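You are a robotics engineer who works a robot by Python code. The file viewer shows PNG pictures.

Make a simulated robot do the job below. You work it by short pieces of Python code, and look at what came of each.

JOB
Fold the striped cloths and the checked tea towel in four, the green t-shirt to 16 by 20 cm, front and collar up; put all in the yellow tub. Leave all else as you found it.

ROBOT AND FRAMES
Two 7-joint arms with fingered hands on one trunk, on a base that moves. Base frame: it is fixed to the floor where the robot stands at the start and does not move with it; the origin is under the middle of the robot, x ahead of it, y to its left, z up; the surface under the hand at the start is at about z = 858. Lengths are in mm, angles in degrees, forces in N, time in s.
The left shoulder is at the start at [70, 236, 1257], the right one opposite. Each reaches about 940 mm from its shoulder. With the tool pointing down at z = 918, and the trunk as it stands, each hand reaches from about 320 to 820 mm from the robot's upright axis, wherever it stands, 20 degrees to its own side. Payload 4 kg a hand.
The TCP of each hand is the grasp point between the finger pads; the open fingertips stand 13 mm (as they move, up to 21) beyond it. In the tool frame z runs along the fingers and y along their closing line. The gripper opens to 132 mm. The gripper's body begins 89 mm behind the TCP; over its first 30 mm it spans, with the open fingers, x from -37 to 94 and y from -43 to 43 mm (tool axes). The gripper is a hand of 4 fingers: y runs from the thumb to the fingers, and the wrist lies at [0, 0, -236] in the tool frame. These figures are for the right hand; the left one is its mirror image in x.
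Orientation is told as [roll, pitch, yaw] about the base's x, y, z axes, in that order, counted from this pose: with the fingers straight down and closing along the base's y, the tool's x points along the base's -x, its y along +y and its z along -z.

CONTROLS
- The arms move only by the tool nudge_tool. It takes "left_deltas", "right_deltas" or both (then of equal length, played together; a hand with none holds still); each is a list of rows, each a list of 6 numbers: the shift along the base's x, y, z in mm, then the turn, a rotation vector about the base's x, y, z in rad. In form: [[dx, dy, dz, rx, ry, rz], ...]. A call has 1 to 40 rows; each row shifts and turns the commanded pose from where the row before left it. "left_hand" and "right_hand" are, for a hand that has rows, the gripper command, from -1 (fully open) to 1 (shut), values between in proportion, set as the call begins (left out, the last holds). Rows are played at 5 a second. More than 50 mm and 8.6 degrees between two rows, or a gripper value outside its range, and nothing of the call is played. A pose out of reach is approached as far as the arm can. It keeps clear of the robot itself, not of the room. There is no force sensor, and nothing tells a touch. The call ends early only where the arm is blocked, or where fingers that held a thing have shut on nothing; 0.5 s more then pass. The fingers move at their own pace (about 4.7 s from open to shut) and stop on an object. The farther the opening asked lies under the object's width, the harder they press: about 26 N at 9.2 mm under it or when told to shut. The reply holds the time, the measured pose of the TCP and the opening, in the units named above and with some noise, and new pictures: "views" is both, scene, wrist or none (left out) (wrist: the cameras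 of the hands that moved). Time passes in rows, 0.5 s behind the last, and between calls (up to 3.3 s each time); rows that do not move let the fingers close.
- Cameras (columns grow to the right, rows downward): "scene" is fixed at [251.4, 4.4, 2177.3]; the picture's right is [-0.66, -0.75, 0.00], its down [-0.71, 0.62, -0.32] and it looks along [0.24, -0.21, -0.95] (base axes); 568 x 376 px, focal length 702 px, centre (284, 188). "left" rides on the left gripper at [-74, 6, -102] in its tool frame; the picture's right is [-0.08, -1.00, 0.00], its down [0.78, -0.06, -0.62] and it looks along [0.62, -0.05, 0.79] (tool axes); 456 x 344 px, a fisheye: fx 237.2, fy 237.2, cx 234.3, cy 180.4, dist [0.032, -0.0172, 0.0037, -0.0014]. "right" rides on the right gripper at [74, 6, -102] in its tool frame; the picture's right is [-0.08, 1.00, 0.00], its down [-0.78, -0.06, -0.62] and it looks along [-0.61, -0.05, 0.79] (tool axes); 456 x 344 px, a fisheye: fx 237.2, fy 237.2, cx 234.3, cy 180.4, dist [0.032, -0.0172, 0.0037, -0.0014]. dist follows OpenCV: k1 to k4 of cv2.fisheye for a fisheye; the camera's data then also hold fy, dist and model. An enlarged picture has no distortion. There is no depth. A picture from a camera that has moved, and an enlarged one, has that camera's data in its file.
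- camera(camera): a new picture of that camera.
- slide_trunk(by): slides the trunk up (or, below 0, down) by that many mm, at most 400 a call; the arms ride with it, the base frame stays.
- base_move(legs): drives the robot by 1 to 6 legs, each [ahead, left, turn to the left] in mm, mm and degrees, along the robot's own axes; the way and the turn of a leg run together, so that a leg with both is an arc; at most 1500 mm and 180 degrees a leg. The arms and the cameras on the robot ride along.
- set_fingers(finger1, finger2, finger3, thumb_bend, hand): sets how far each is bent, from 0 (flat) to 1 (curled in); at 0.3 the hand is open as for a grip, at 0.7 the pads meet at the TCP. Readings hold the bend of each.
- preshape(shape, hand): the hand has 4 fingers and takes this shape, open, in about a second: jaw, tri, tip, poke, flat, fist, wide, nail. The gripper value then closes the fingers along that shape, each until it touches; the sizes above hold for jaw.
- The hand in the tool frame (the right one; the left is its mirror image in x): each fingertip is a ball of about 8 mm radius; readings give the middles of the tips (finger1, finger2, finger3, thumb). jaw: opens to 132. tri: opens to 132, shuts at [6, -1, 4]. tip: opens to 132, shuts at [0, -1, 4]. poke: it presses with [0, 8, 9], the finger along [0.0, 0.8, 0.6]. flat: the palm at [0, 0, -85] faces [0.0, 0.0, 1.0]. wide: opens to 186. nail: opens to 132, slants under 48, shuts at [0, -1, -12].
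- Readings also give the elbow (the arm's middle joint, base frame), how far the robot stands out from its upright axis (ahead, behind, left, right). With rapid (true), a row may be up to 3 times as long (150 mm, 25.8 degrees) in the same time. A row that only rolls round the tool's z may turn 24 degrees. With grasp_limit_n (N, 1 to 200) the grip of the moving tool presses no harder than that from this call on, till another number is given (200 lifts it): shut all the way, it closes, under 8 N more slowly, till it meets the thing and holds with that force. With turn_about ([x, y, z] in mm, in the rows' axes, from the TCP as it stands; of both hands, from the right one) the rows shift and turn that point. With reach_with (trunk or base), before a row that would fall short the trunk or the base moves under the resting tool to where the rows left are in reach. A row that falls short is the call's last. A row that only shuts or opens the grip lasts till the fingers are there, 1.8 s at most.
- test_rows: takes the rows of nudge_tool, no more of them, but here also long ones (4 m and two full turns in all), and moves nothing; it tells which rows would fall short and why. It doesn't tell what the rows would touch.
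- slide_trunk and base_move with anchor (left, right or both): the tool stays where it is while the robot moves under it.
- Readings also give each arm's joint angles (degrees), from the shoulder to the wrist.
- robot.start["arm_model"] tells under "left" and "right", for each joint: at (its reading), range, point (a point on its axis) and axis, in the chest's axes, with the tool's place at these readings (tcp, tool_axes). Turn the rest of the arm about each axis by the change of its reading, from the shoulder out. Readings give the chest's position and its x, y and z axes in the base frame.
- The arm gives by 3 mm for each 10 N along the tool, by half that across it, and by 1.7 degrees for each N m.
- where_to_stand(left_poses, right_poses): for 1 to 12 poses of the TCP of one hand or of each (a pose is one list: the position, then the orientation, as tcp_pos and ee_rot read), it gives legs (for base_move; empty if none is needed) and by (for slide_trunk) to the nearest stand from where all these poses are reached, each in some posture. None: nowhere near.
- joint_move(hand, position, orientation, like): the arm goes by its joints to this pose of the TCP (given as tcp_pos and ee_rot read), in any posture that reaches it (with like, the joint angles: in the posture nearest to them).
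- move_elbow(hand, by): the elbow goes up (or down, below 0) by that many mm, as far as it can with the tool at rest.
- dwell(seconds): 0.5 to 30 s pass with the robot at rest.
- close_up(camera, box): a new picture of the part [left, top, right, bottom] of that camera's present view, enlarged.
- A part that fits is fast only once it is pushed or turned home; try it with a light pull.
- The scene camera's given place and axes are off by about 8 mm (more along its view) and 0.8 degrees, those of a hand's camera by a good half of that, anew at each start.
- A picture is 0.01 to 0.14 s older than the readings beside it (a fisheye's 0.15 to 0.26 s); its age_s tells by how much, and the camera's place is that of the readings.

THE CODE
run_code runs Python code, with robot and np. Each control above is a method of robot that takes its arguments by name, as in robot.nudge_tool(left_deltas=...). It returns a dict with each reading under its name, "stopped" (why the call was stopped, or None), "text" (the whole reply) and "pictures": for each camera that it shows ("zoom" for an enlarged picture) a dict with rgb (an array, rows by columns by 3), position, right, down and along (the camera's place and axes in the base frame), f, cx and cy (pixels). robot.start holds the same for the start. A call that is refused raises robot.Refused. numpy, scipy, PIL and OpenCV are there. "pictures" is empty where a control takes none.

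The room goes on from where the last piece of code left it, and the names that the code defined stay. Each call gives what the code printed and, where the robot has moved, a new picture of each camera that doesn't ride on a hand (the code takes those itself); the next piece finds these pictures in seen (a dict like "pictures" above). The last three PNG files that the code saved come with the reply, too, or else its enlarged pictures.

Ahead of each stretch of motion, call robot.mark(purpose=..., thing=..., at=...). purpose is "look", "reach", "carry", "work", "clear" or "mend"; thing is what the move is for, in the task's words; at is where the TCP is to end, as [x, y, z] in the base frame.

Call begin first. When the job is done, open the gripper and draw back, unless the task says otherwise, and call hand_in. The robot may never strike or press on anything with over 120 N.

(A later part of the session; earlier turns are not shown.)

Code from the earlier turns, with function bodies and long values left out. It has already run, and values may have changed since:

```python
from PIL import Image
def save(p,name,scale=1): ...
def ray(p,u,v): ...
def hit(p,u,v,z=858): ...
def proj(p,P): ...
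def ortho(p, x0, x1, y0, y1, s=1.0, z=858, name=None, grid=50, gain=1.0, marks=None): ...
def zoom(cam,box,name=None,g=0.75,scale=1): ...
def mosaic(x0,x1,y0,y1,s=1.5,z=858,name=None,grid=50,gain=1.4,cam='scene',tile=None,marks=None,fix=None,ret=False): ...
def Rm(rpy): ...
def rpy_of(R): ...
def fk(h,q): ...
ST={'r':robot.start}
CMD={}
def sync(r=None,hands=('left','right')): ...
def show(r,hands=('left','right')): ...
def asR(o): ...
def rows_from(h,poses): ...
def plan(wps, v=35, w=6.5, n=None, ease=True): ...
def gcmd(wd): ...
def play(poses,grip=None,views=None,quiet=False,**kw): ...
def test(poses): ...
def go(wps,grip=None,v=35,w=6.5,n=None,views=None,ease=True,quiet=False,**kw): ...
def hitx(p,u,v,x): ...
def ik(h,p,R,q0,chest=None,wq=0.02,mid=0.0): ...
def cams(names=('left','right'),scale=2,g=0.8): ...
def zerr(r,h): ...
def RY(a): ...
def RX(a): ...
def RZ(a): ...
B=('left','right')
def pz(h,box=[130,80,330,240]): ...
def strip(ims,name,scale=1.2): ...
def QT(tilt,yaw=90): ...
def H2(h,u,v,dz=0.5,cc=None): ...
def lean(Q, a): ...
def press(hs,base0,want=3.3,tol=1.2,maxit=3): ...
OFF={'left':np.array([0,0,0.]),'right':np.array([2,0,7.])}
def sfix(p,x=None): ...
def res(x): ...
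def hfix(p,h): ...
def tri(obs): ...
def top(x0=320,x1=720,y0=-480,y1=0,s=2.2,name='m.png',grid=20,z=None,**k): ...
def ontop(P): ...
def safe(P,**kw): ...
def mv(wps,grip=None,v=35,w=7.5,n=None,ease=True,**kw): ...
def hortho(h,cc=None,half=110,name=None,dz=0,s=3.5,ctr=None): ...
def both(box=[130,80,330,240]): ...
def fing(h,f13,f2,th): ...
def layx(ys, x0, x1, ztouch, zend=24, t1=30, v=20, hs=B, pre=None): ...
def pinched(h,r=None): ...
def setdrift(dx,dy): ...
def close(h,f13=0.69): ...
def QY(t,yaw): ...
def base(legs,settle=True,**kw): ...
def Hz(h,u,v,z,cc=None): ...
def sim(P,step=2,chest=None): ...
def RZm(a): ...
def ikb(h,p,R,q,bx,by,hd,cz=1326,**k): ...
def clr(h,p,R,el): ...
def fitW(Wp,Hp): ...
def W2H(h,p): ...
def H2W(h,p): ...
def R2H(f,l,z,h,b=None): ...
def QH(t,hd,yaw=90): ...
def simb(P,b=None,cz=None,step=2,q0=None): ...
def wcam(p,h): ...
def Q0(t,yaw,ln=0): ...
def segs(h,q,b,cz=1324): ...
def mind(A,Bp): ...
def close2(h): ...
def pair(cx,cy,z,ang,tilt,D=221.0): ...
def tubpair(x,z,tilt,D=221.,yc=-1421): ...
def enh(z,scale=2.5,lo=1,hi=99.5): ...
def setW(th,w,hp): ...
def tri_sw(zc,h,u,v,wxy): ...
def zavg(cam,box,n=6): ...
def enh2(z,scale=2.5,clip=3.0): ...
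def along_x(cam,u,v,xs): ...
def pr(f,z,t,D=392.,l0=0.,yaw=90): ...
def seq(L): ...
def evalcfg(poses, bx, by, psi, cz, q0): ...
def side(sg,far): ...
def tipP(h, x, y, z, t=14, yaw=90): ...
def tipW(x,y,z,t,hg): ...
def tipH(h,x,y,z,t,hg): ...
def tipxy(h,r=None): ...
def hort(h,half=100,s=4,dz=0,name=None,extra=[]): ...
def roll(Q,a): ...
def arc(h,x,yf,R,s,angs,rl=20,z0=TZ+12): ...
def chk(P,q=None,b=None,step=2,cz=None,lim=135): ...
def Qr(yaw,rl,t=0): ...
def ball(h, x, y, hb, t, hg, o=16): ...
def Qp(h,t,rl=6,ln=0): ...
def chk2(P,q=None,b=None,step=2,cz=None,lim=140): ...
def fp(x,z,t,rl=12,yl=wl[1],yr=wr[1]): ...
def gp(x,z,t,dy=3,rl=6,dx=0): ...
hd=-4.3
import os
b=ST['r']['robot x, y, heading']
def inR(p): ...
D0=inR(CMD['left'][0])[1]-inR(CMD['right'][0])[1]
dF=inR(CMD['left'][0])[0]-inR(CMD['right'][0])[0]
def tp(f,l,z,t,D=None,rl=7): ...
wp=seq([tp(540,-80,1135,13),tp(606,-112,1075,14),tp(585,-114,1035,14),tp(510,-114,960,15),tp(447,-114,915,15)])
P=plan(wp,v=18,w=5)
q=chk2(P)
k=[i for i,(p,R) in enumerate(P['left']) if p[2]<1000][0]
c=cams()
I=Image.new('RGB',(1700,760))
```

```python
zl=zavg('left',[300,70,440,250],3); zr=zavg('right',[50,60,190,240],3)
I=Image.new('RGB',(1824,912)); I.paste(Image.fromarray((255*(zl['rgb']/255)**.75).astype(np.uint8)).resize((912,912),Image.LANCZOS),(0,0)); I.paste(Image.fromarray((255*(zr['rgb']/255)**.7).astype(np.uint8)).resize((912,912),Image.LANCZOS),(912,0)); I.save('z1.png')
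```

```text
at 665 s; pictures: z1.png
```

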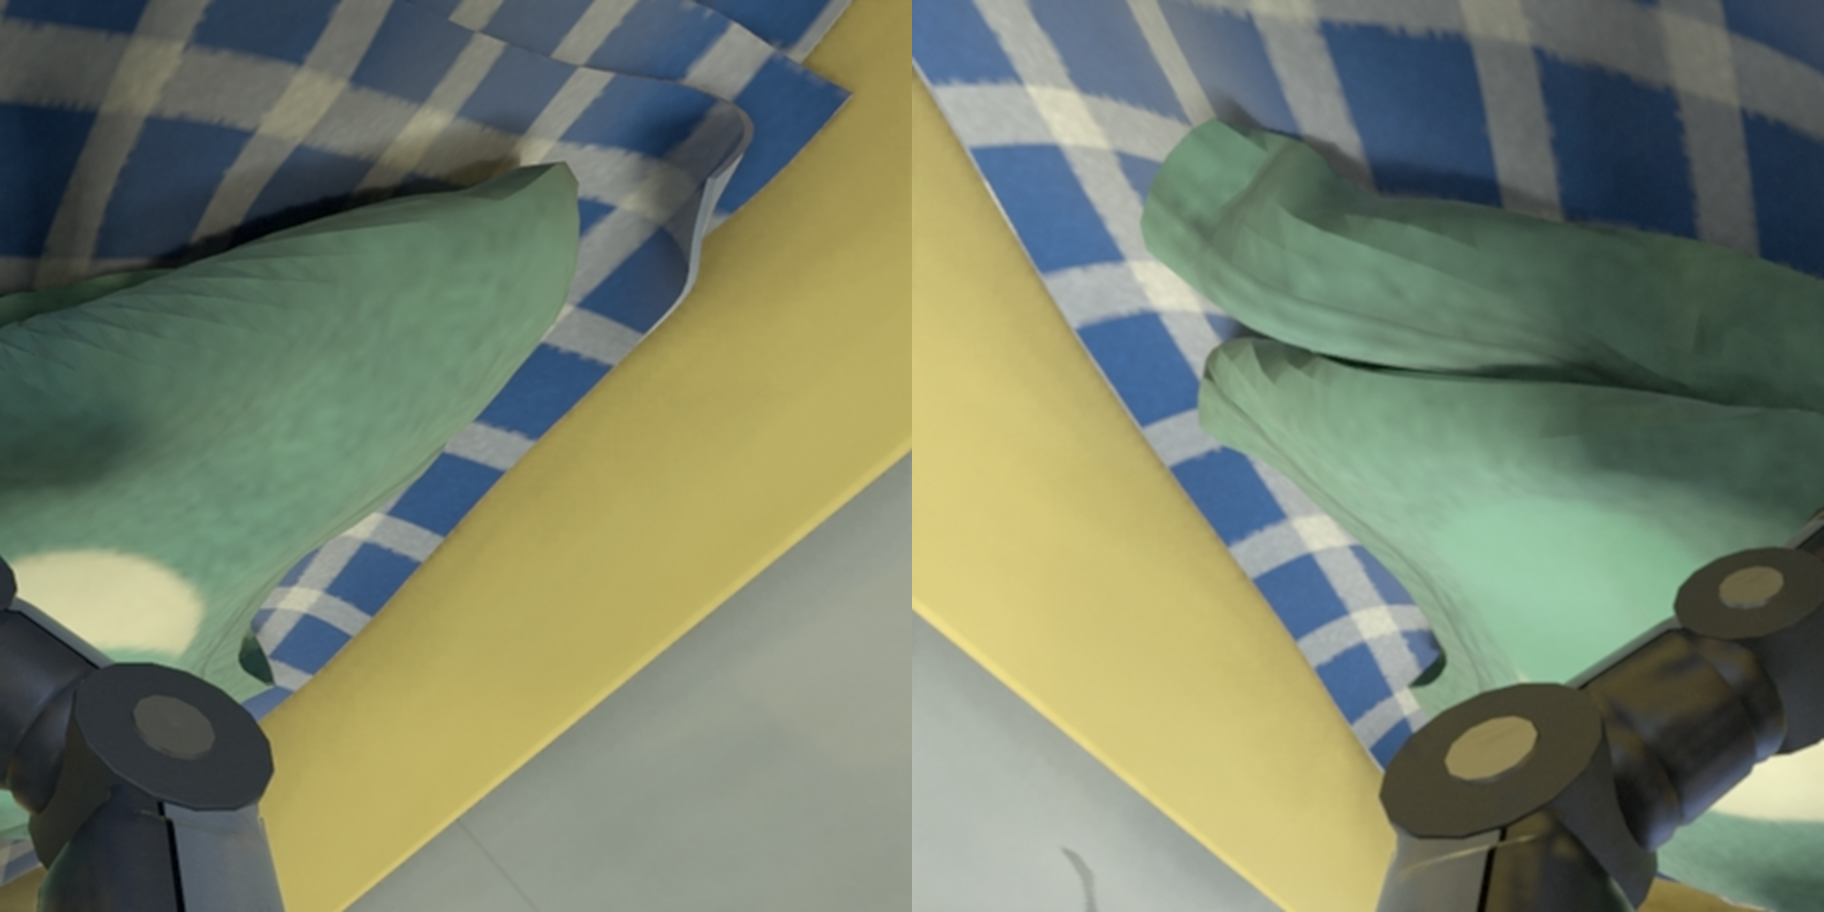

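```python
r=mv(seq([tp(445,-114,901,16)]),v=8)
print({h:zerr(r,h) for h in B})
robot.mark(purpose='clear',thing='green t-shirt',at=list(map(float,tp(520,-120,1040,8,300)['left'][0])))
r=go({h:[(CMD[h][0]+[0,0,1],None)] for h in B},grip={'left':34,'right':34},n=1)
wp=seq([tp(434,-114,915,14),tp(432,-114,960,10,140),tp(470,-118,1020,6,220,4),tp(520,-120,1045,4,290,0)])
P=plan(wp,v=20,w=5); chk2(P)
r=safe(P,grip={'left':70,'right':70})
c=cams()
def tubview(zz=895,name='o.png',s=2.2):
    I=Image.new('RGB',(1700,760))
    for i,h in enumerate(B):
        ortho(c[h],320,660,-1610,-1230,s,z=zz+OFF[h][2],name='t.png',grid=20,gain=1.3); I.paste(Image.open('t.png'),(i*850,0))
    I.save(name); os.remove('t.png')
tubview()
```

```text
t 666.1 stopped: None base [-17.0, -1266.4, -4.3] chest z 1331.6
  left [417.7, -1351.3, 901.8] [-16.3, 7.1, 82.7] w 17.6 err [-1.2 -0.1  0.8] elb [  417. -1076.  1351.] q [  96.    3. -121.  110.  -56.  -22.   12.]
  right [417.2, -1476.2, 909.3] [-16.2, -7.0, 89.9] w 17.0 err [-0.3 -0.5  1.3] elb [  273. -1762.  1337.] q [  95.   47. -123.  126.  -51.  -26.  -23.]
{'left': np.float64(0.7999999999999545), 'right': np.float64(1.2999999999999545)}
t 666.9 stopped: None base [-17.0, -1266.4, -4.3] chest z 1331.5
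  left [418.3, -1351.8, 903.0] [-16.3, 7.1, 82.7] w 33.2 err [-0.6 -0.6  1. ] elb [  417. -1075.  1352.] q [  96.    3. -120.  110.  -56.  -22.   12.]
  right [417.5, -1476.4, 910.5] [-16.2, -7.1, 89.9] w 33.6 err [ 0.  -0.7  1.5] elb [  272. -1762.  1338.] q [  95.   47. -122.  126.  -51.  -26.  -23.]
[(173, 125, 0.0), (187, 139, 0.0), (207, 167, 0.0), (238, 207, 0.0), (264, 245, 0.0), (283, 282, 0.0), (285, 290, 0.0)]
t 670.6 stopped: None base [-17.1, -1266.4, -4.3] chest z 1330.9
  left [498.7, -1281.1, 1045.5] [-3.8, 0.0, 82.8] w 68.9 err [-0.8 -0.9  0.5] elb [  399. -1015.  1448.] q [ 112.   13. -113.  100.  -68.   14.   -6.]
  right [485.5, -1570.7, 1052.6] [-4.1, -0.2, 89.5] w 69.3 err [-0.1 -0.8  0.6] elb [  255. -1760.  1425.] q [ 115.   47. -117.  109.  -74.    9.  -34.]
at 671 s; pictures: scene, c.png, o.png
```

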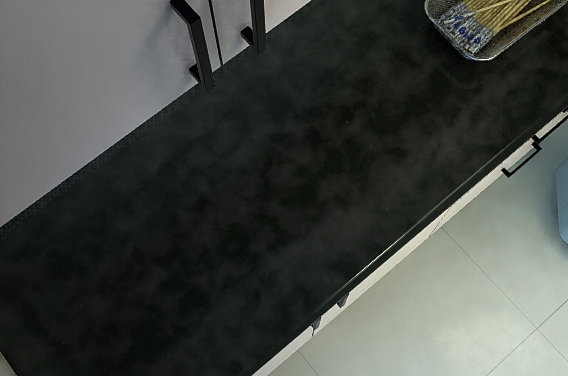

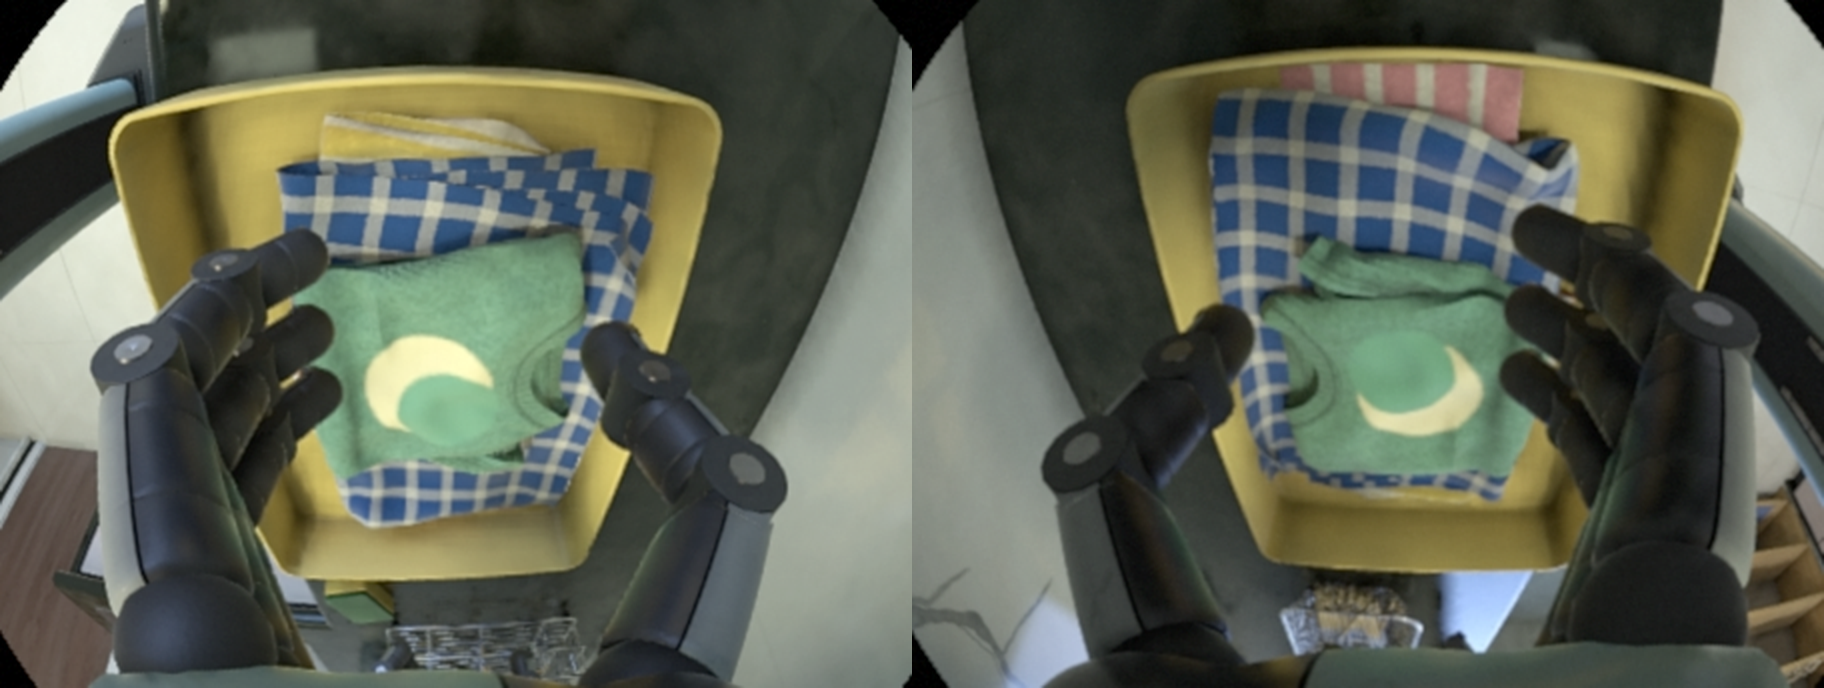

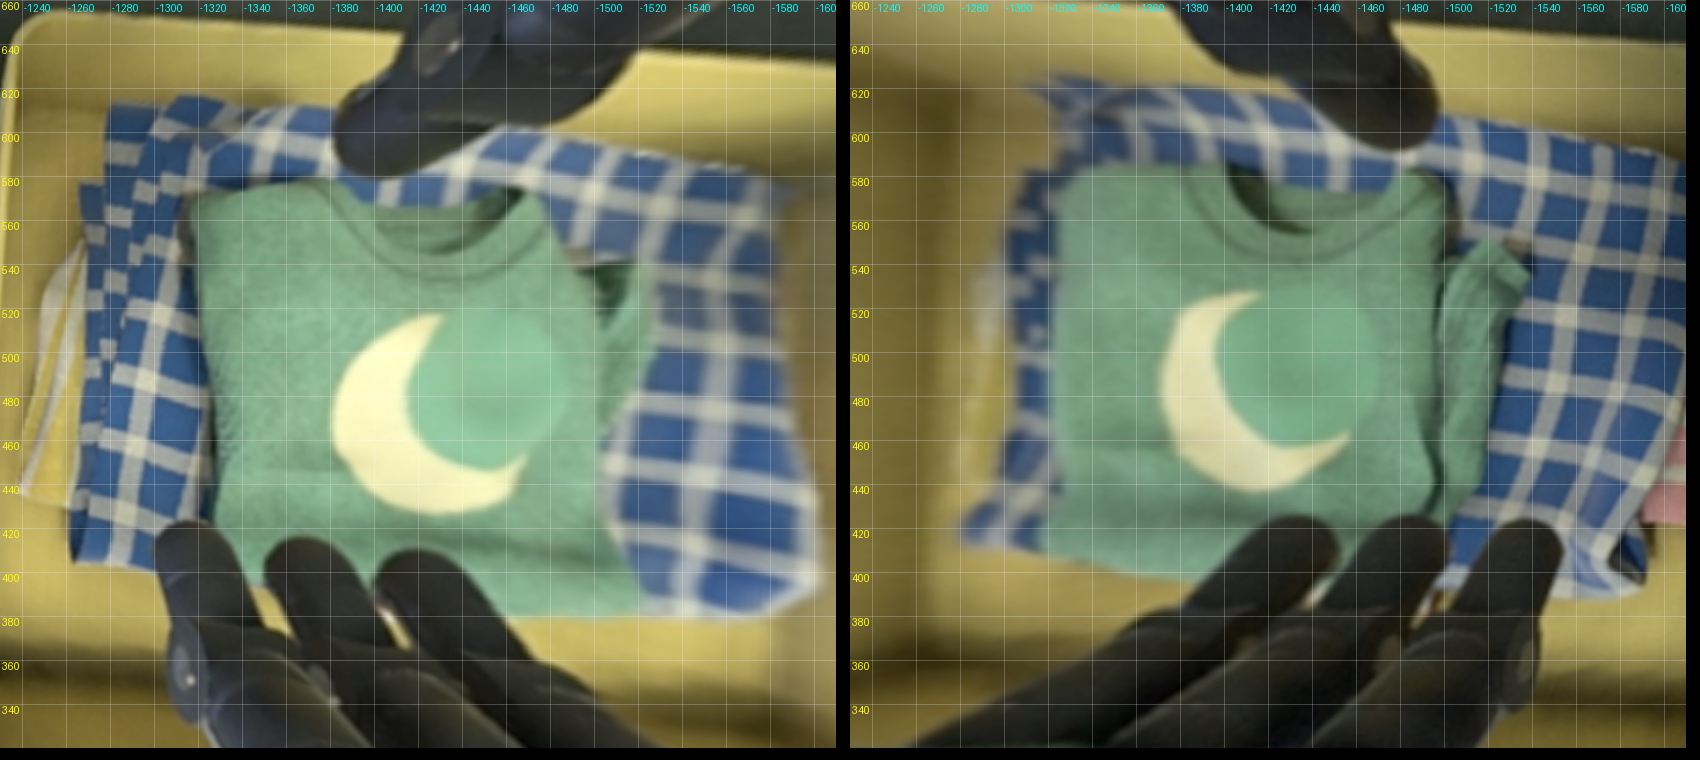

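```python
zl=zavg('left',[135,95,315,255],4); zr=zavg('right',[155,100,335,260],4)
def g8(z,g=.75,n=912): return Image.fromarray((255*(z['rgb']/255)**g).astype(np.uint8)).resize((n,n),Image.LANCZOS)
I=Image.new('RGB',(1824,912)); I.paste(g8(zl),(0,0)); I.paste(g8(zr,.65),(912,0)); I.save('z1.png')
```

```text
at 671 s; pictures: z1.png
```

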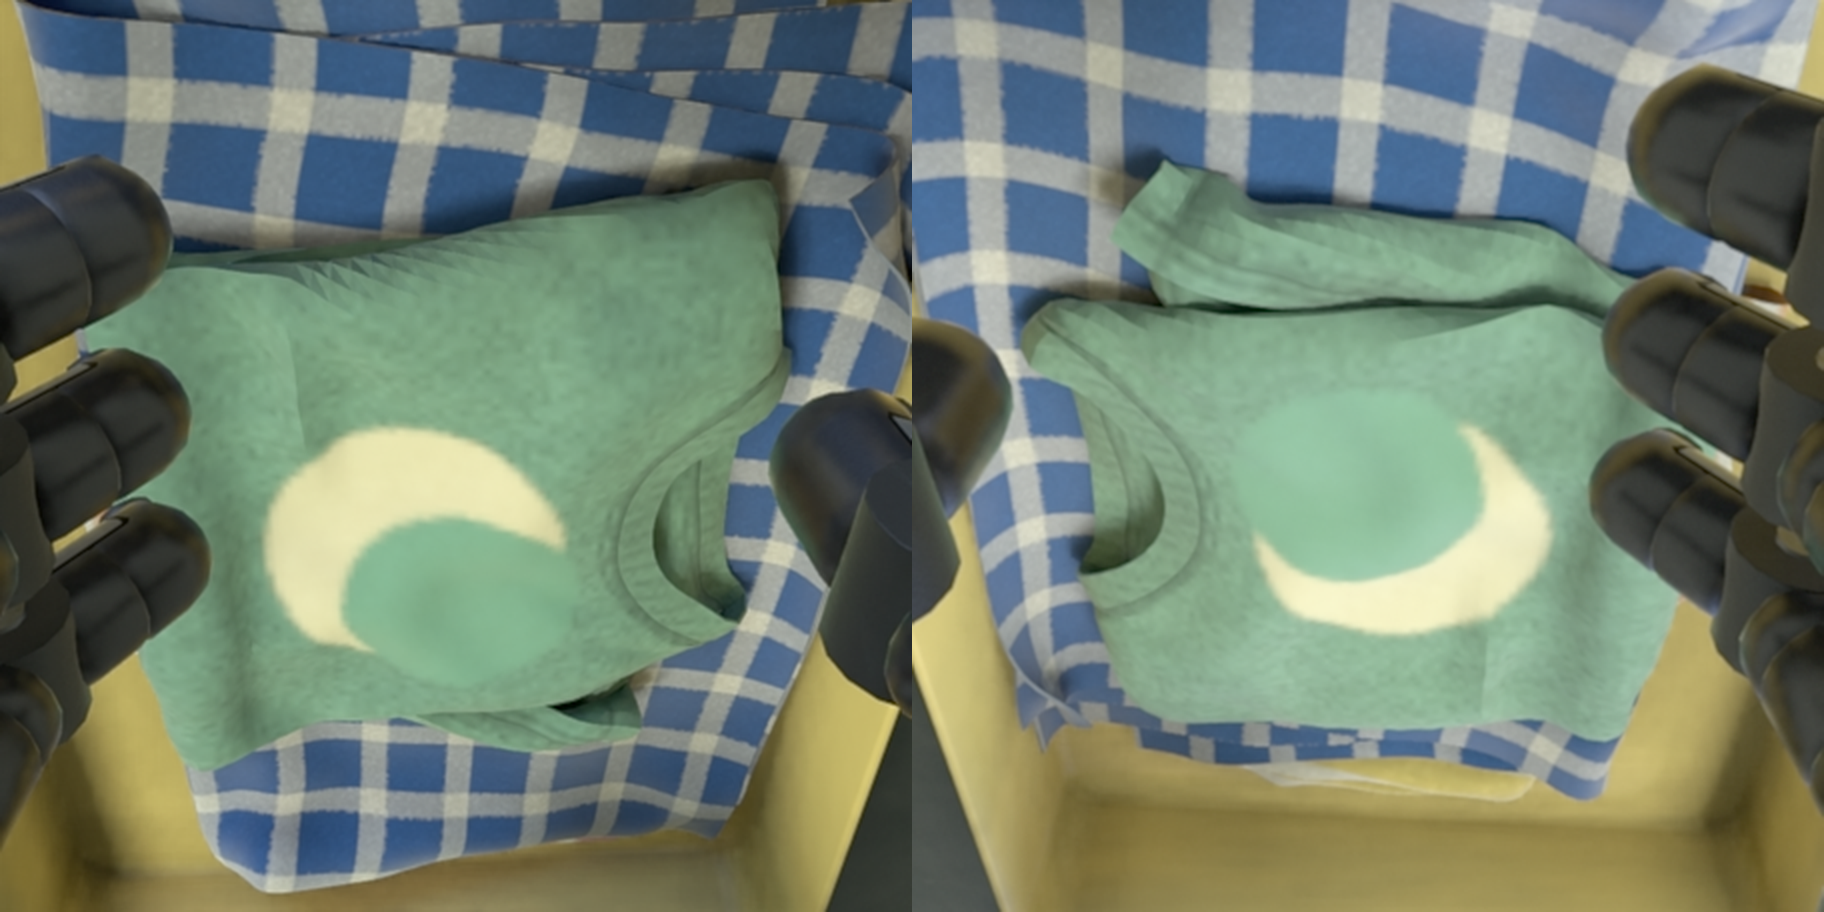

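```python
def shifted(z,d): q=dict(z); q['position']=np.array(z['position'])+d; return q
C={'moonA':((565,550),(1254,532)),'moonB':((378,652),(1460,424)),'neck low':((654,535),(1165,510)),'neckR':((742,612),(1022,345)),'neckL':((785,375),(1080,575)),'shoulderL':((770,182),(1135,705)),'hem1':((640,730),(1165,160)),'hem2':((630,688),(1113,238)),'towel corner':((850,205),(1092,724))}
for dx in (-2,-9):
    zr2=shifted(zr,[dx,0,-7]); print(dx)
    for k,(a,b_) in C.items(): print(' ',k,*tri([(zl,a[0]/2,a[1]/2),(zr2,(b_[0]-912)/2,b_[1]/2)]))
for nm,uv in [('L waist',(170,255)),('L mid',(400,240)),('L sh',(765,181))]:
    print(nm,[np.round(hit(zl,uv[0]/2,uv[1]/2,zz)[:2]).tolist() for zz in (885,900,915)])
for nm,uv in [('R waist',(1625,278)),('R hem mid',(1540,226)),('R hem',(1400,213)),('R hem end',(1170,162)),('R top side',(1400,306)),('R top side2',(1070,298))]:
    print(nm,[np.round(hit(zr2,(uv[0]-912)/2,uv[1]/2,zz)[:2]).tolist() for zz in (880,895,910)])
print('waist R corner',[np.round(hit(zl,200/2,768/2,zz)[:2]).tolist() for zz in (885,900,915)],'waist L corner',[np.round(hit(zr2,(1610-912)/2,740/2,zz)[:2]).tolist() for zz in (885,900,915)])
```

```text
-2
  moonA [  520.  -1424.9   904.3] [2.5, 2.5]
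  moonB [  459.3 -1462.1   903.4] [1.9, 1.9]
  neck low [  547.9 -1428.3   897.2] [2.5, 2.5]
  neckR [  583.3 -1480.3   882.8] [3.0, 3.0]
  neckL [  588.  -1385.1   880.5] [2.6, 2.6]
  shoulderL [  577.6 -1322.8   886.1] [4.2, 4.2]
  hem1 [  540.4 -1533.9   884.5] [5.6, 5.6]
  hem2 [  547.  -1513.5   884.5] [5.2, 5.2]
  towel corner [  593.1 -1325.1   897. ] [2.4, 2.4]
-9
  moonA [  516.6 -1424.4   904.1] [1.0, 1.0]
  moonB [  455.8 -1462.4   903.2] [1.6, 1.6]
  neck low [  544.5 -1427.5   897. ] [0.9, 0.9]
  neckR [  580.1 -1479.4   882.3] [0.2, 0.2]
  neckL [  584.6 -1384.1   880.5] [0.6, 0.6]
  shoulderL [  574.1 -1322.    886.3] [0.9, 0.9]
  hem1 [  537.  -1533.4   883.9] [9.0, 9.0]
  hem2 [  543.7 -1513.    883.8] [1.8, 1.8]
  towel corner [  589.5 -1324.2   897.3] [0.9, 0.9]
L waist [[420.0, -1330.0], [424.0, -1323.0], [429.0, -1316.0]]
L mid [[479.0, -1331.0], [480.0, -1324.0], [481.0, -1316.0]]
L sh [[572.0, -1322.0], [568.0, -1315.0], [563.0, -1309.0]]
R waist [[409.0, -1492.0], [412.0, -1501.0], [415.0, -1509.0]]
R hem mid [[433.0, -1509.0], [434.0, -1516.0], [436.0, -1524.0]]
R hem [[469.0, -1514.0], [469.0, -1522.0], [468.0, -1529.0]]
R hem end [[528.0, -1532.0], [524.0, -1538.0], [520.0, -1544.0]]
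R top side [[470.0, -1486.0], [469.0, -1495.0], [469.0, -1504.0]]
R top side2 [[563.0, -1493.0], [557.0, -1502.0], [552.0, -1510.0]]
waist R corner [[382.0, -1535.0], [388.0, -1517.0], [395.0, -1498.0]] waist L corner [[399.0, -1300.0], [402.0, -1320.0], [406.0, -1340.0]]
at 671 s; pictures: none, as the robot has not moved
```

```python
c=cams(); tubview(895)
r=ST['r']
for h in B: print(h,r[h+'_tcp_pos'],r[h+'_ee_rot'],r[h+'_joint angles'],CMD[h][0], c[h]['position'])
print(r['text'])
```

```text
left [498.7, -1281.1, 1045.5] [-3.8, 0.0, 82.8] [111.8, 12.6, -113.3, 100.4, -67.7, 13.7, -5.9] [  499.45251477 -1280.16168934  1045.        ] [  495.1 -1206.   1146.1]
right [485.5, -1570.7, 1052.6] [-4.1, -0.2, 89.5] [114.7, 47.0, -117.4, 109.2, -73.7, 9.2, -33.8] [  485.62512966 -1569.9406186   1052.        ] [  471.4 -1644.6  1153.9]
time: 670.6
left_tcp_pos: [498.7, -1281.1, 1045.5]
left_ee_rot: [-3.8, 0.0, 82.8]
left_width: 68.9
left_shape: jaw
left_bend: [0.49, 0.49, 0.49, 0.49]
left_fingertips: [[-22.5, 42.8, 5.2], [0.3, 42.9, 4.7], [22.9, 42.1, 4.3], [0.3, -43.7, 4.2]]
left_joint angles: [111.8, 12.6, -113.3, 100.4, -67.7, 13.7, -5.9]
left_elbow: [399.1, -1015.0, 1448.0]
right_tcp_pos: [485.5, -1570.7, 1052.6]
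right_ee_rot: [-4.1, -0.2, 89.5]
right_width: 69.3
right_shape: jaw
right_bend: [0.49, 0.49, 0.49, 0.49]
right_fingertips: [[23.1, 42.9, 6.0], [0.0, 43.1, 5.0], [-23.3, 43.6, 6.0], [-0.2, -43.8, 3.4]]
right_joint angles: [114.7, 47.0, -117.4, 109.2, -73.7, 9.2, -33.8]
right_elbow: [255.0, -1759.9, 1425.1]
left joints allow a turn about the tool's z of: [180.0, -180.0]
right joints allow a turn about the tool's z of: [200.0, -140.0]
trunk travel left (down, up): [-810.0, 130.0]
robot x, y, heading: [-17.1, -1266.4, -4.3]
stands out: [600.0, 290.0, 350.0, 550.0]
chest position: [-12.4, -1269.0, 1330.9]
chest axes: [[0.997, -0.0772, -0.0038], [0.0772, 0.997, 0.0011], [0.0037, -0.0014, 1.0]]
at 671 s; pictures: c.png, o.png
```

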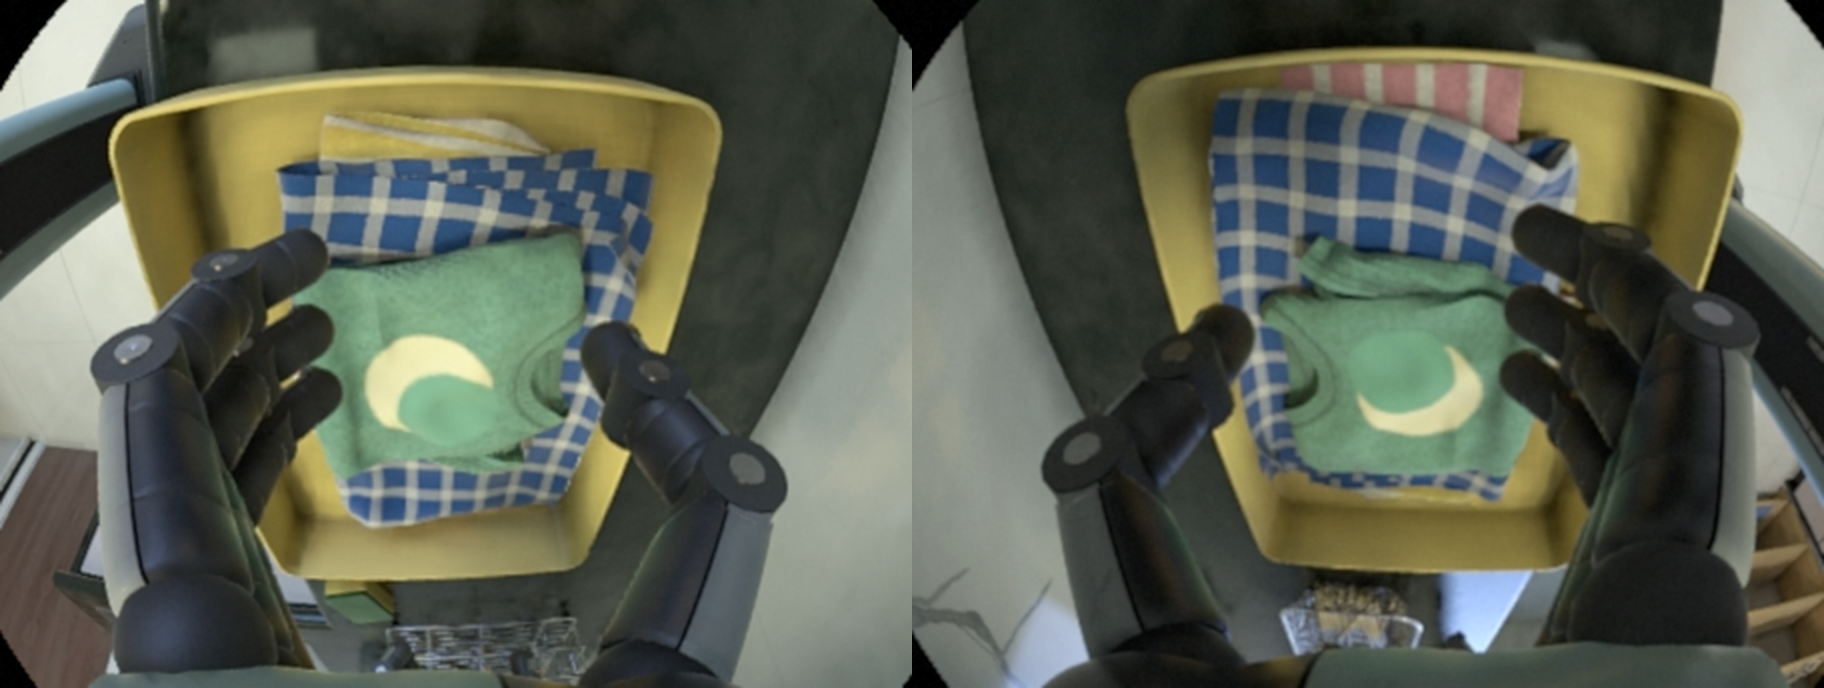

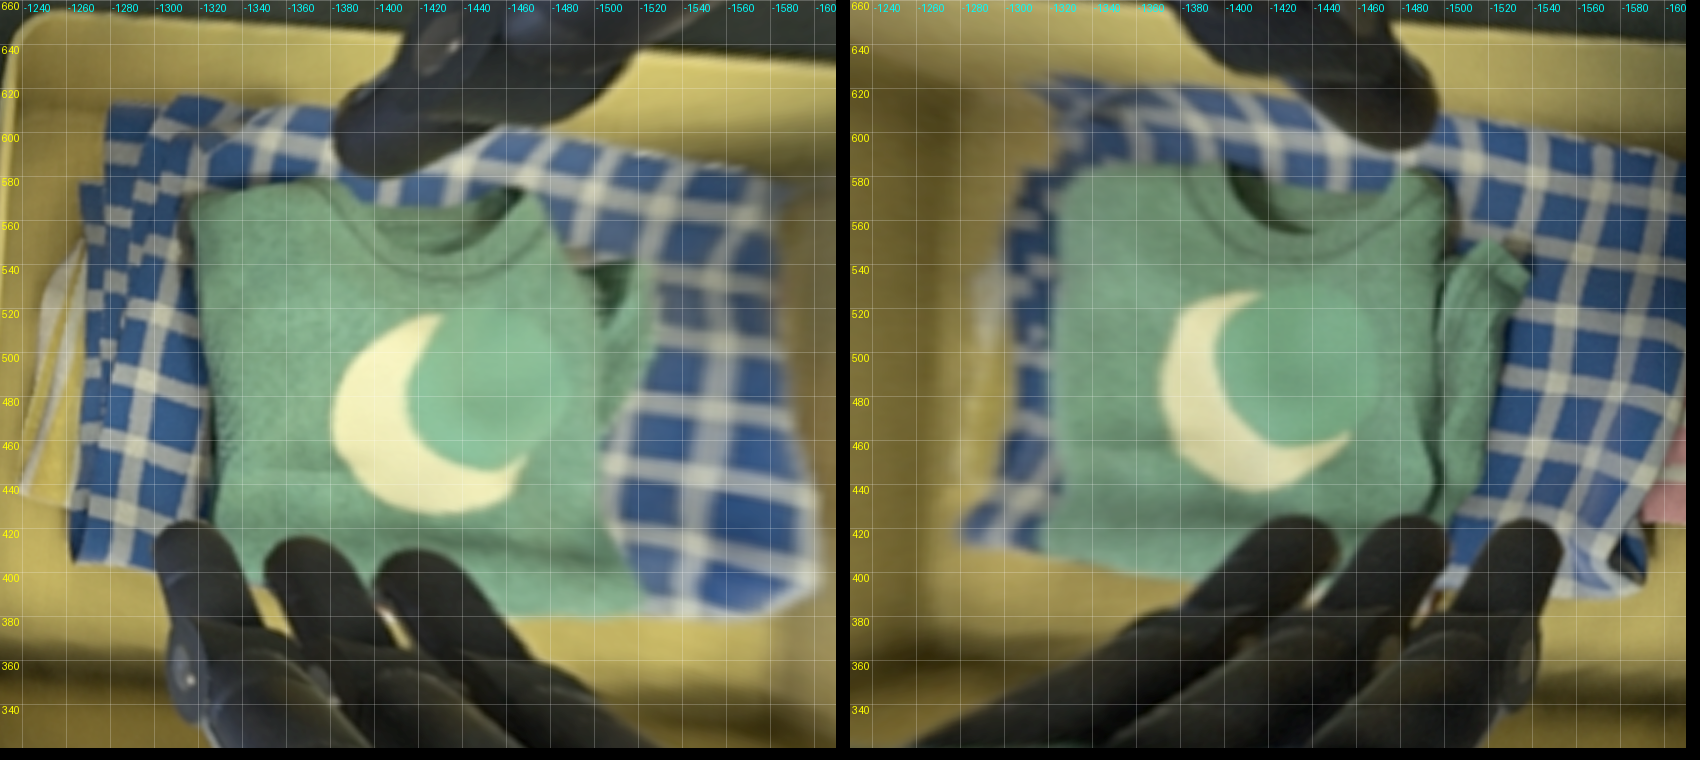

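```python
zr=zavg('right',[160,100,320,260],8); zl=zavg('left',[140,95,300,255],8)
I=Image.new('RGB',(1824,912)); I.paste(g8(zl),(0,0)); I.paste(g8(zr),(912,0)); I.save('z.png')
zr2=zavg('right',[170,105,250,185],8); zr3=zavg('right',[240,105,320,185],8)
I=Image.new('RGB',(1824,912)); I.paste(g8(zr2),(0,0)); I.paste(g8(zr3),(912,0)); I.save('z2.png')
print(zr['rgb'].shape, zr2['rgb'].shape)
```

```text
(456, 456, 3) (456, 456, 3)
at 671 s; pictures: z.png, z2.png
```

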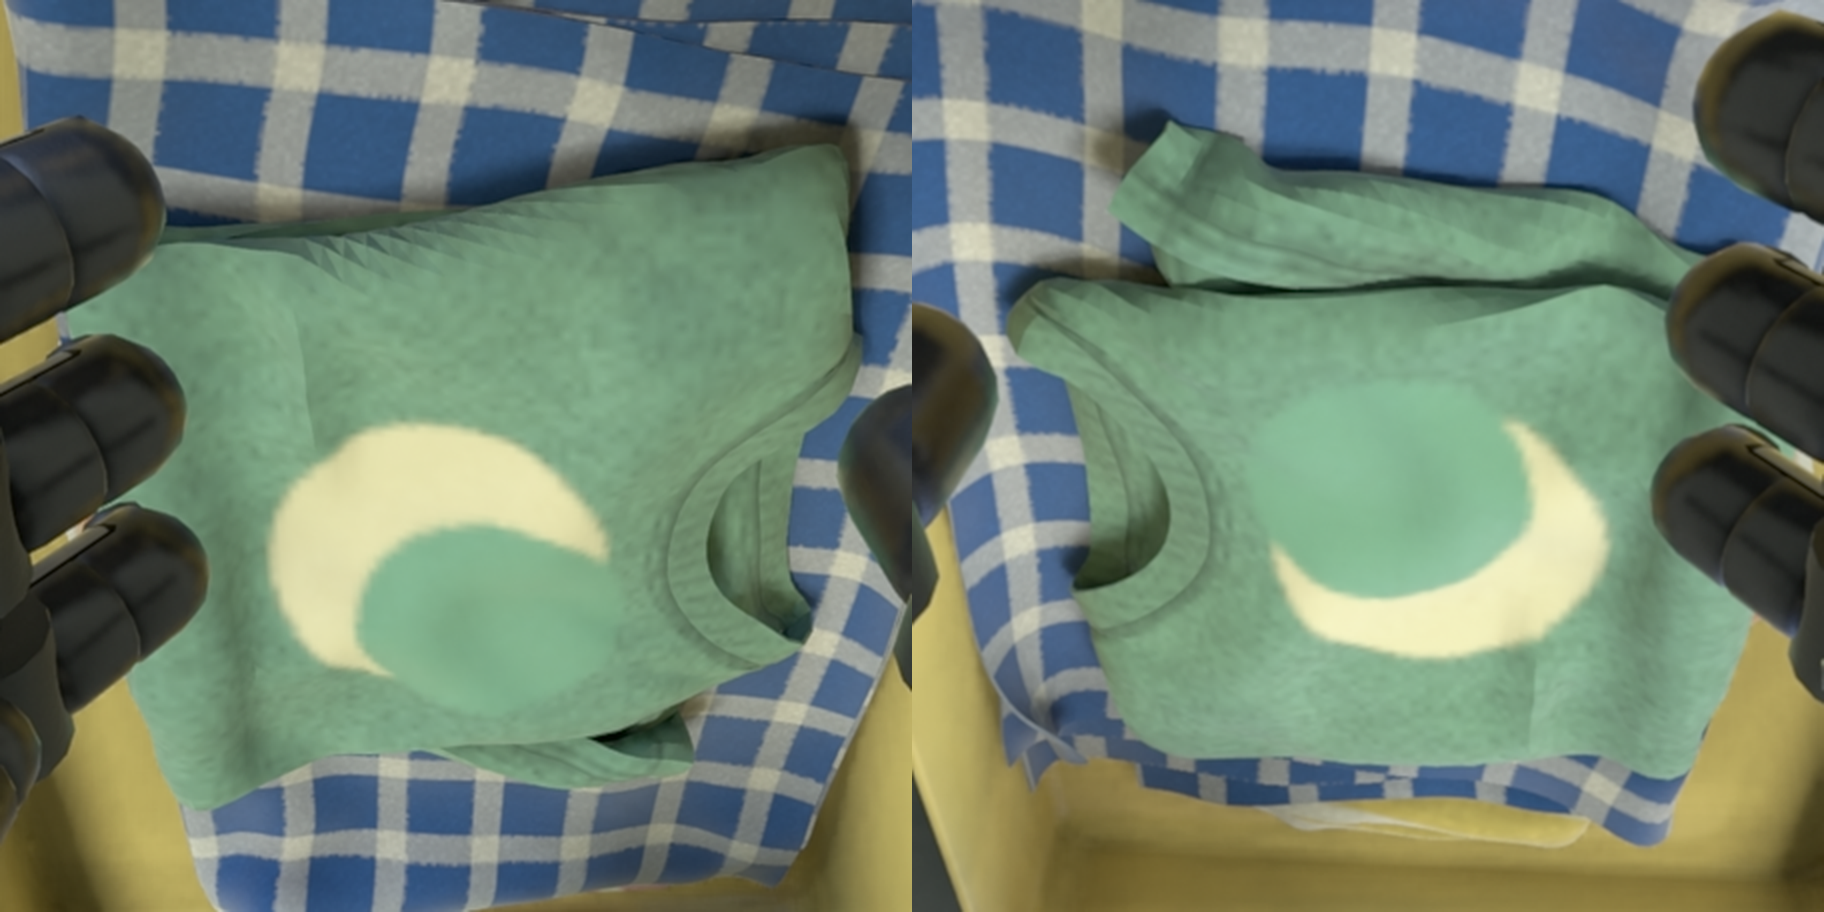

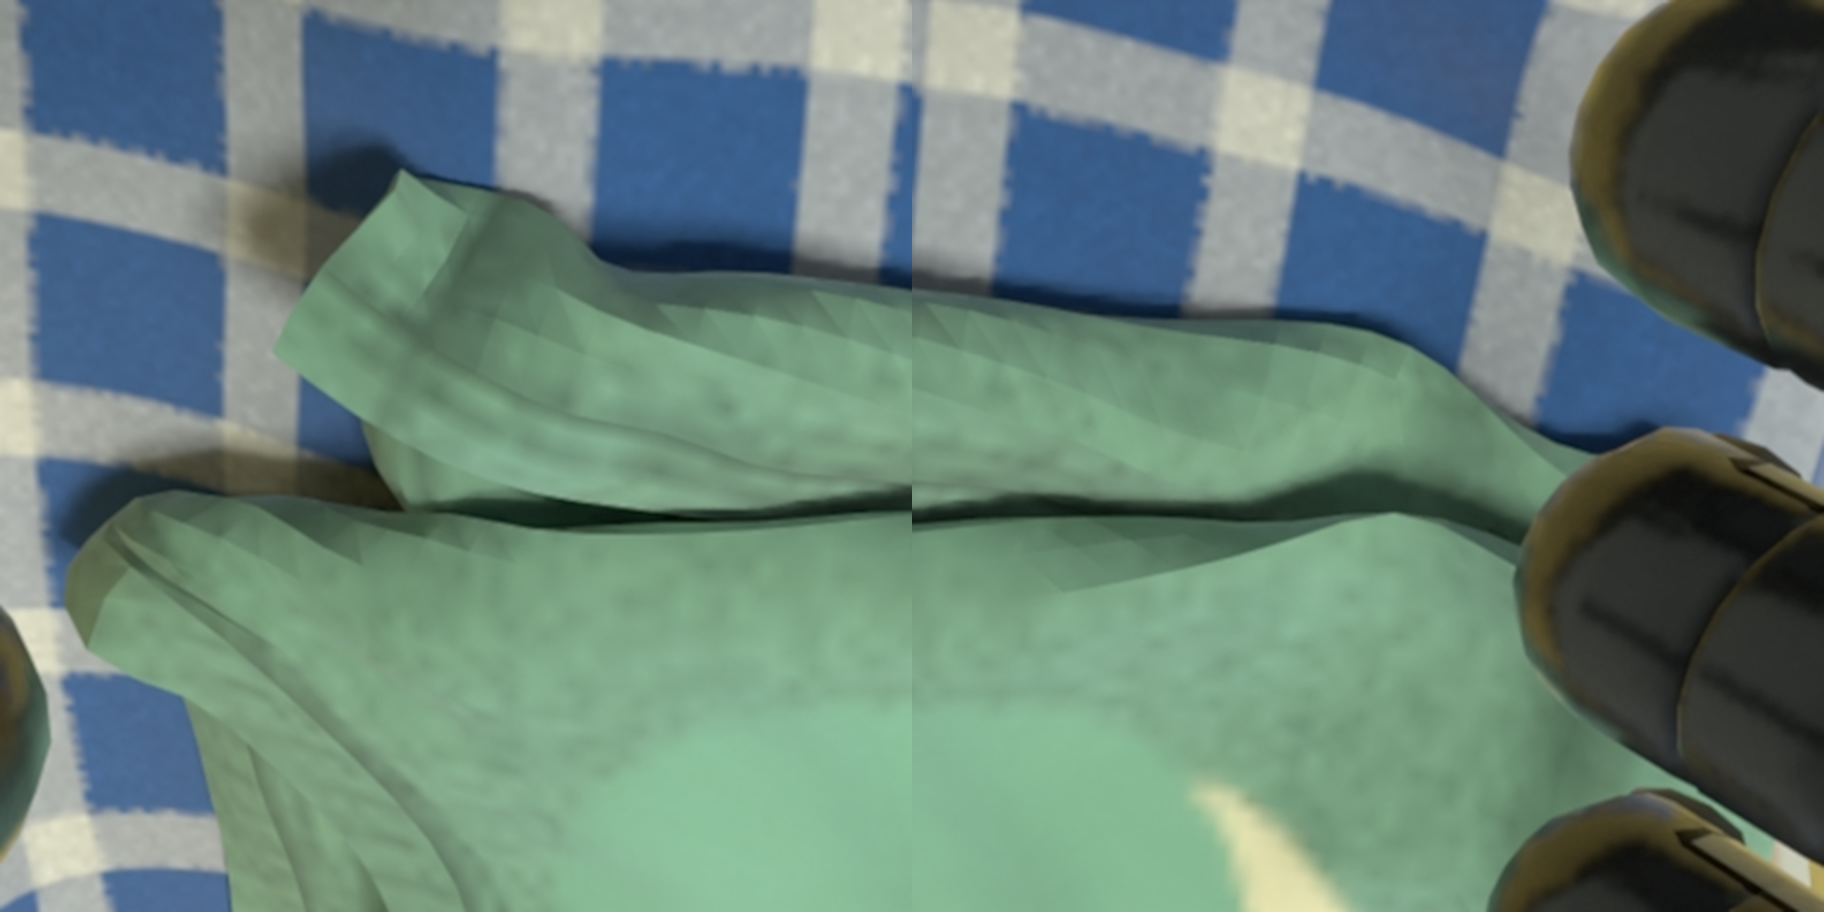

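```python
c0=dict(c); zl0=zavg('left',[140,60,330,190],8); zr0=zavg('right',[150,60,320,170],8); zlA,zrA=zl,zr
def tcp_for(Q,tip_tool,p): return np.array(p,float)-Q@np.array(tip_tool,float)
QRt=QH(25,-2.5+90); QLt=QH(1,-12)
pR=tcp_for(QRt,[0,43,5],[517,-1556,935]); pL=np.array([488,-1291,935.])
print(pR, np.round(QRt,2)); print(np.round(pR+np.array([[23,43,5],[0,43,5],[-23,43,5],[0,-44,4]])@QRt.T))
print(np.round(pL+np.array([[-23,67,5],[0,67,5],[23,67,5],[0,-68,4]])@QLt.T))
P=plan({'left':[(pL,QLt)],'right':[(pR,QRt)]},35,7.5)
print(len(P['left']))
q=chk2(P)
b=ST['r']['robot x, y, heading']; cz=ST['r']['chest position'][2]
for h in B: print(h,np.round(q[h]),np.round(segs(h,q[h],b,cz)))
print(robot.test_rows(**{h+'_deltas':rows_from(h,P[h]) for h in B})['text'])
P2=plan({'left':[(pL,QLt),(pL+[0,-3,-45],None),(pL+[0,-30,-45],None)],'right':[(pR,QRt),(pR+[0,3,-42],None),(pR+[0,62,-42],None)]},35,7.5)
q=chk2(P2)
for h in B: print(h,np.round(q[h]),np.round(segs(h,q[h],b,cz)))
```

```text
[  518.60772964 -1519.17693725   957.70412419] [[ 1.   -0.04  0.02]
 [-0.04 -0.91  0.42]
 [-0.   -0.42 -0.91]]
[[  540. -1557.   935.]
 [  517. -1556.   935.]
 [  494. -1555.   935.]
 [  520. -1478.   973.]]
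[[  427. -1255.   929.]
 [  423. -1277.   929.]
 [  418. -1300.   929.]
 [  555. -1305.   932.]]
14
[(293, 283, 0.0), (296, 273, 0.0), (299, 264, 0.0), (303, 254, 0.0), (305, 245, 0.0), (307, 236, 0.0), (307, 231, 0.0)]
left [ 100.    7. -120.   92.  -61.    8.  -13.] [[   69. -1035.  1331.]
 [  414. -1046.  1378.]
 [  471. -1290.  1249.]
 [  484. -1290.  1171.]
 [  485. -1290.  1116.]
 [  488. -1291.   935.]]
right [ 103.   46. -128.   93.  -43.   25. -130.] [[   33. -1504.  1332.]
 [  272. -1755.  1373.]
 [  489. -1628.  1245.]
 [  514. -1619.  1172.]
 [  515. -1596.  1122.]
 [  519. -1519.   958.]]
every row is in reach
left fingertips at the last pose, as now bent (base frame): [[450.0, -1260.0, 930.0], [445.0, -1283.0, 930.0], [441.0, -1306.0, 930.0], [530.0, -1301.0, 932.0]]
right fingertips at the last pose, as now bent (base frame): [[539.0, -1557.0, 935.0], [516.0, -1555.0, 936.0], [493.0, -1555.0, 935.0], [519.0, -1478.0, 974.0]]
[(291, 282, 0.0), (294, 271, 0.0), (297, 261, 0.0), (300, 252, 0.0), (304, 244, 0.0), (306, 235, 0.0), (304, 228, 0.0), (244, 169, 0.0), (216, 141, 0.0)]
left [  95.    1. -122.   84.  -58.    7.  -14.] [[   69. -1035.  1331.]
 [  414. -1082.  1344.]
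 [  473. -1320.  1204.]
 [  484. -1320.  1126.]
 [  485. -1320.  1071.]
 [  488. -1321.   890.]]
right [  96.   39. -125.   92.  -39.   19. -125.] [[   33. -1504.  1332.]
 [  303. -1726.  1346.]
 [  493. -1574.  1203.]
 [  514. -1557.  1130.]
 [  515. -1534.  1080.]
 [  519. -1457.   916.]]
at 671 s; pictures: scene, 1670_zoom.png, 1671_zoom.png, 1672_zoom.png
```

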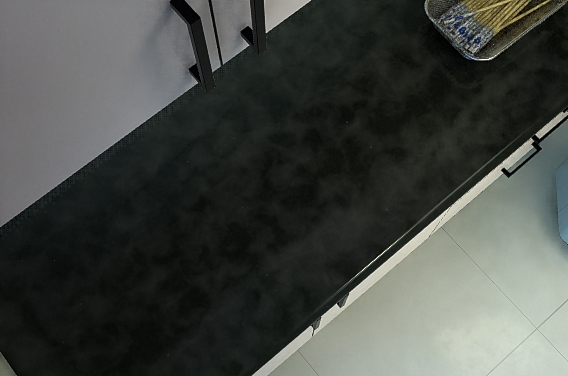

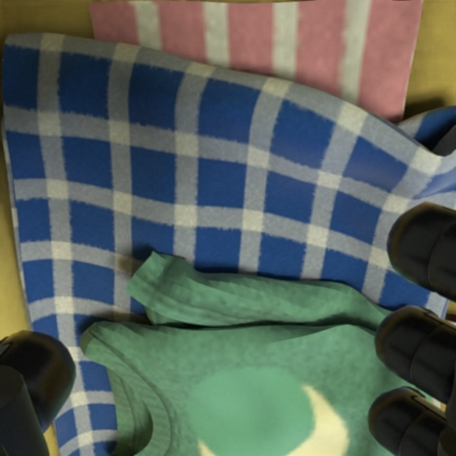

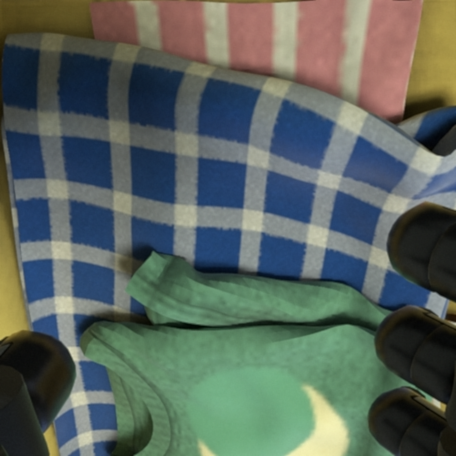

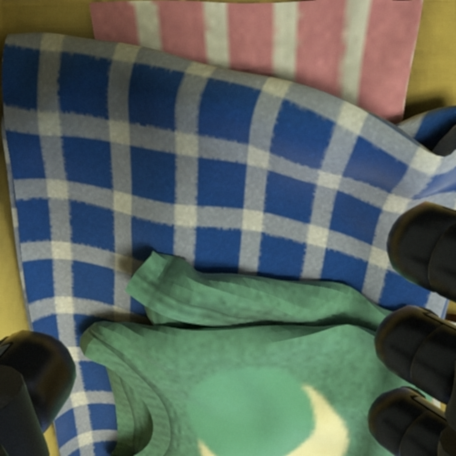

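```python
robot.mark(purpose='reach',thing='green t-shirt (square up its sides)',at=[float(v) for v in pR])
r=safe(P,grip={'left':118})
c=cams()
for h in B: print(h,tipxy(h), zerr(r,h))
```

```text
t 673.8 stopped: None base [-17.0, -1266.4, -4.3] chest z 1331.1
  left [486.7, -1292.2, 935.5] [-1.2, 0.0, 77.8] w 118.9 err [-1.3 -1.2  0.5] elb [  416. -1044.  1382.] q [ 101.    8. -120.   94.  -60.    7.  -12.]
  right [517.7, -1519.0, 959.0] [-25.3, -0.2, 177.7] w 69.3 err [-0.9  0.2  1.3] elb [  267. -1764.  1367.] q [ 102.   47. -124.   95.  -46.   24. -131.]
left [[  425.7 -1255.1   927.7]
 [  421.9 -1277.7   928.7]
 [  416.5 -1300.5   928.8]
 [  553.6 -1307.1   933.3]] 0.5
right [[  539.2 -1556.1   935.2]
 [  516.1 -1555.8   936.1]
 [  492.9 -1554.9   935. ]
 [  519.2 -1478.    974.6]] 1.2958758099666738
at 674 s; pictures: scene, c.png
```

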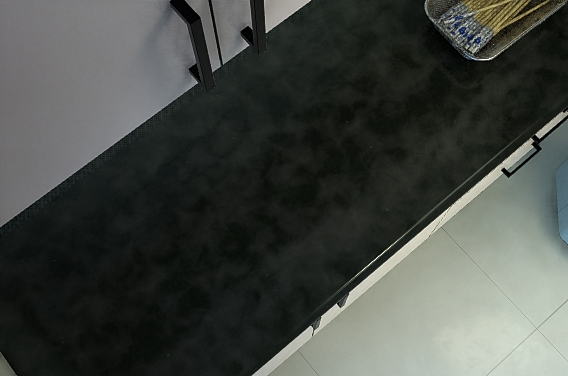

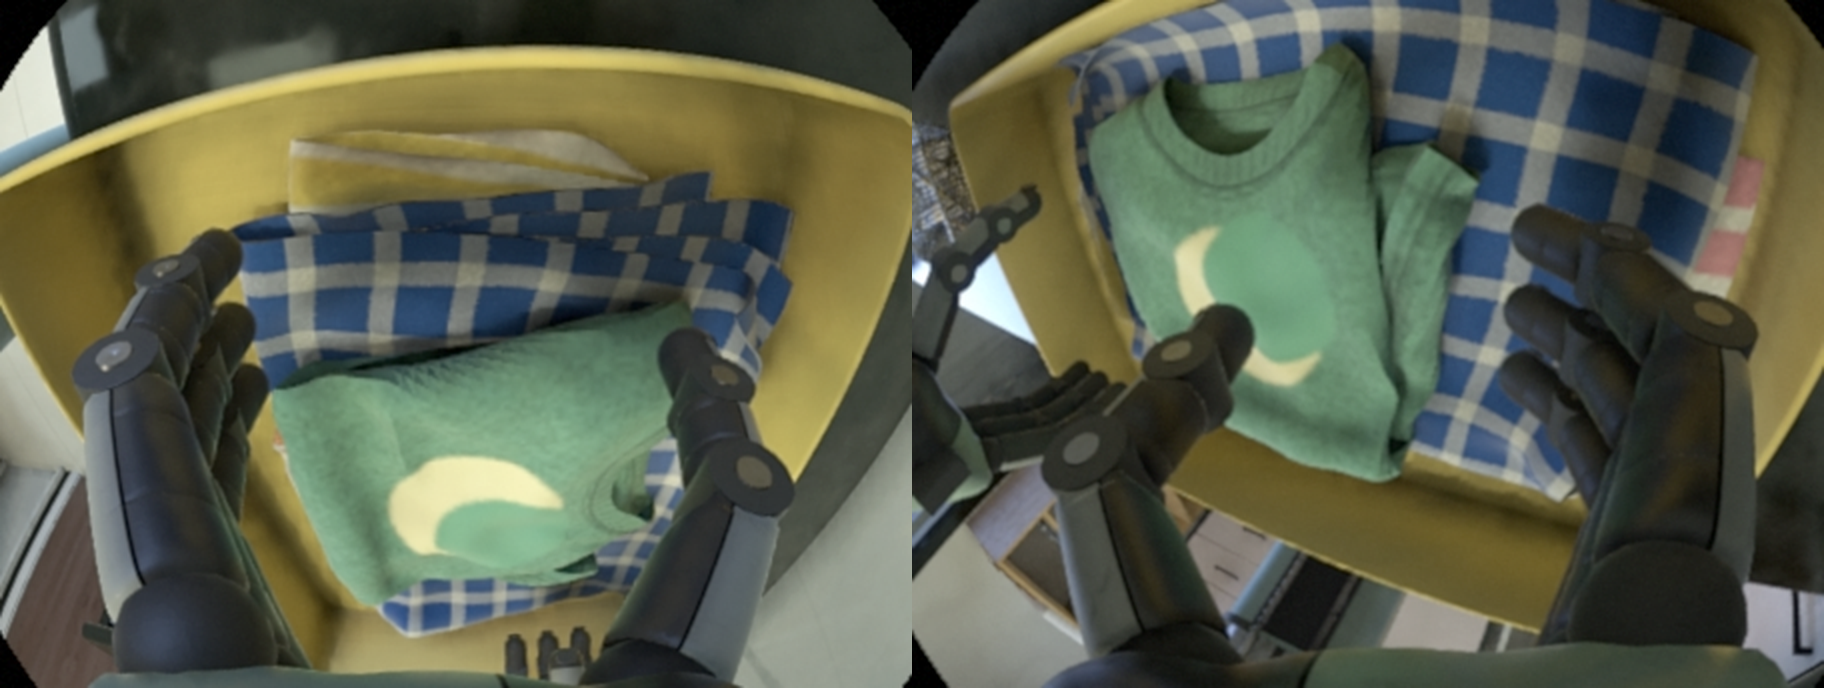

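```python
zr1=zavg('right',[180,20,380,220],6); zl1=zavg('left',[115,60,405,260],6)
I=Image.new('RGB',(1824,912)); I.paste(g8(zr0),(0,0)); I.paste(g8(zr1),(912,0)); I.save('z.png')
I=Image.new('RGB',(1824,912)); I.paste(g8(zl0),(0,0)); I.paste(g8(zl1),(912,0)); I.save('z2.png')
print([z['rgb'].shape for z in (zr0,zr1,zl0,zl1)])
```

```text
[(456, 456, 3), (456, 456, 3), (456, 456, 3), (456, 456, 3)]
at 674 s; pictures: z.png, z2.png
```

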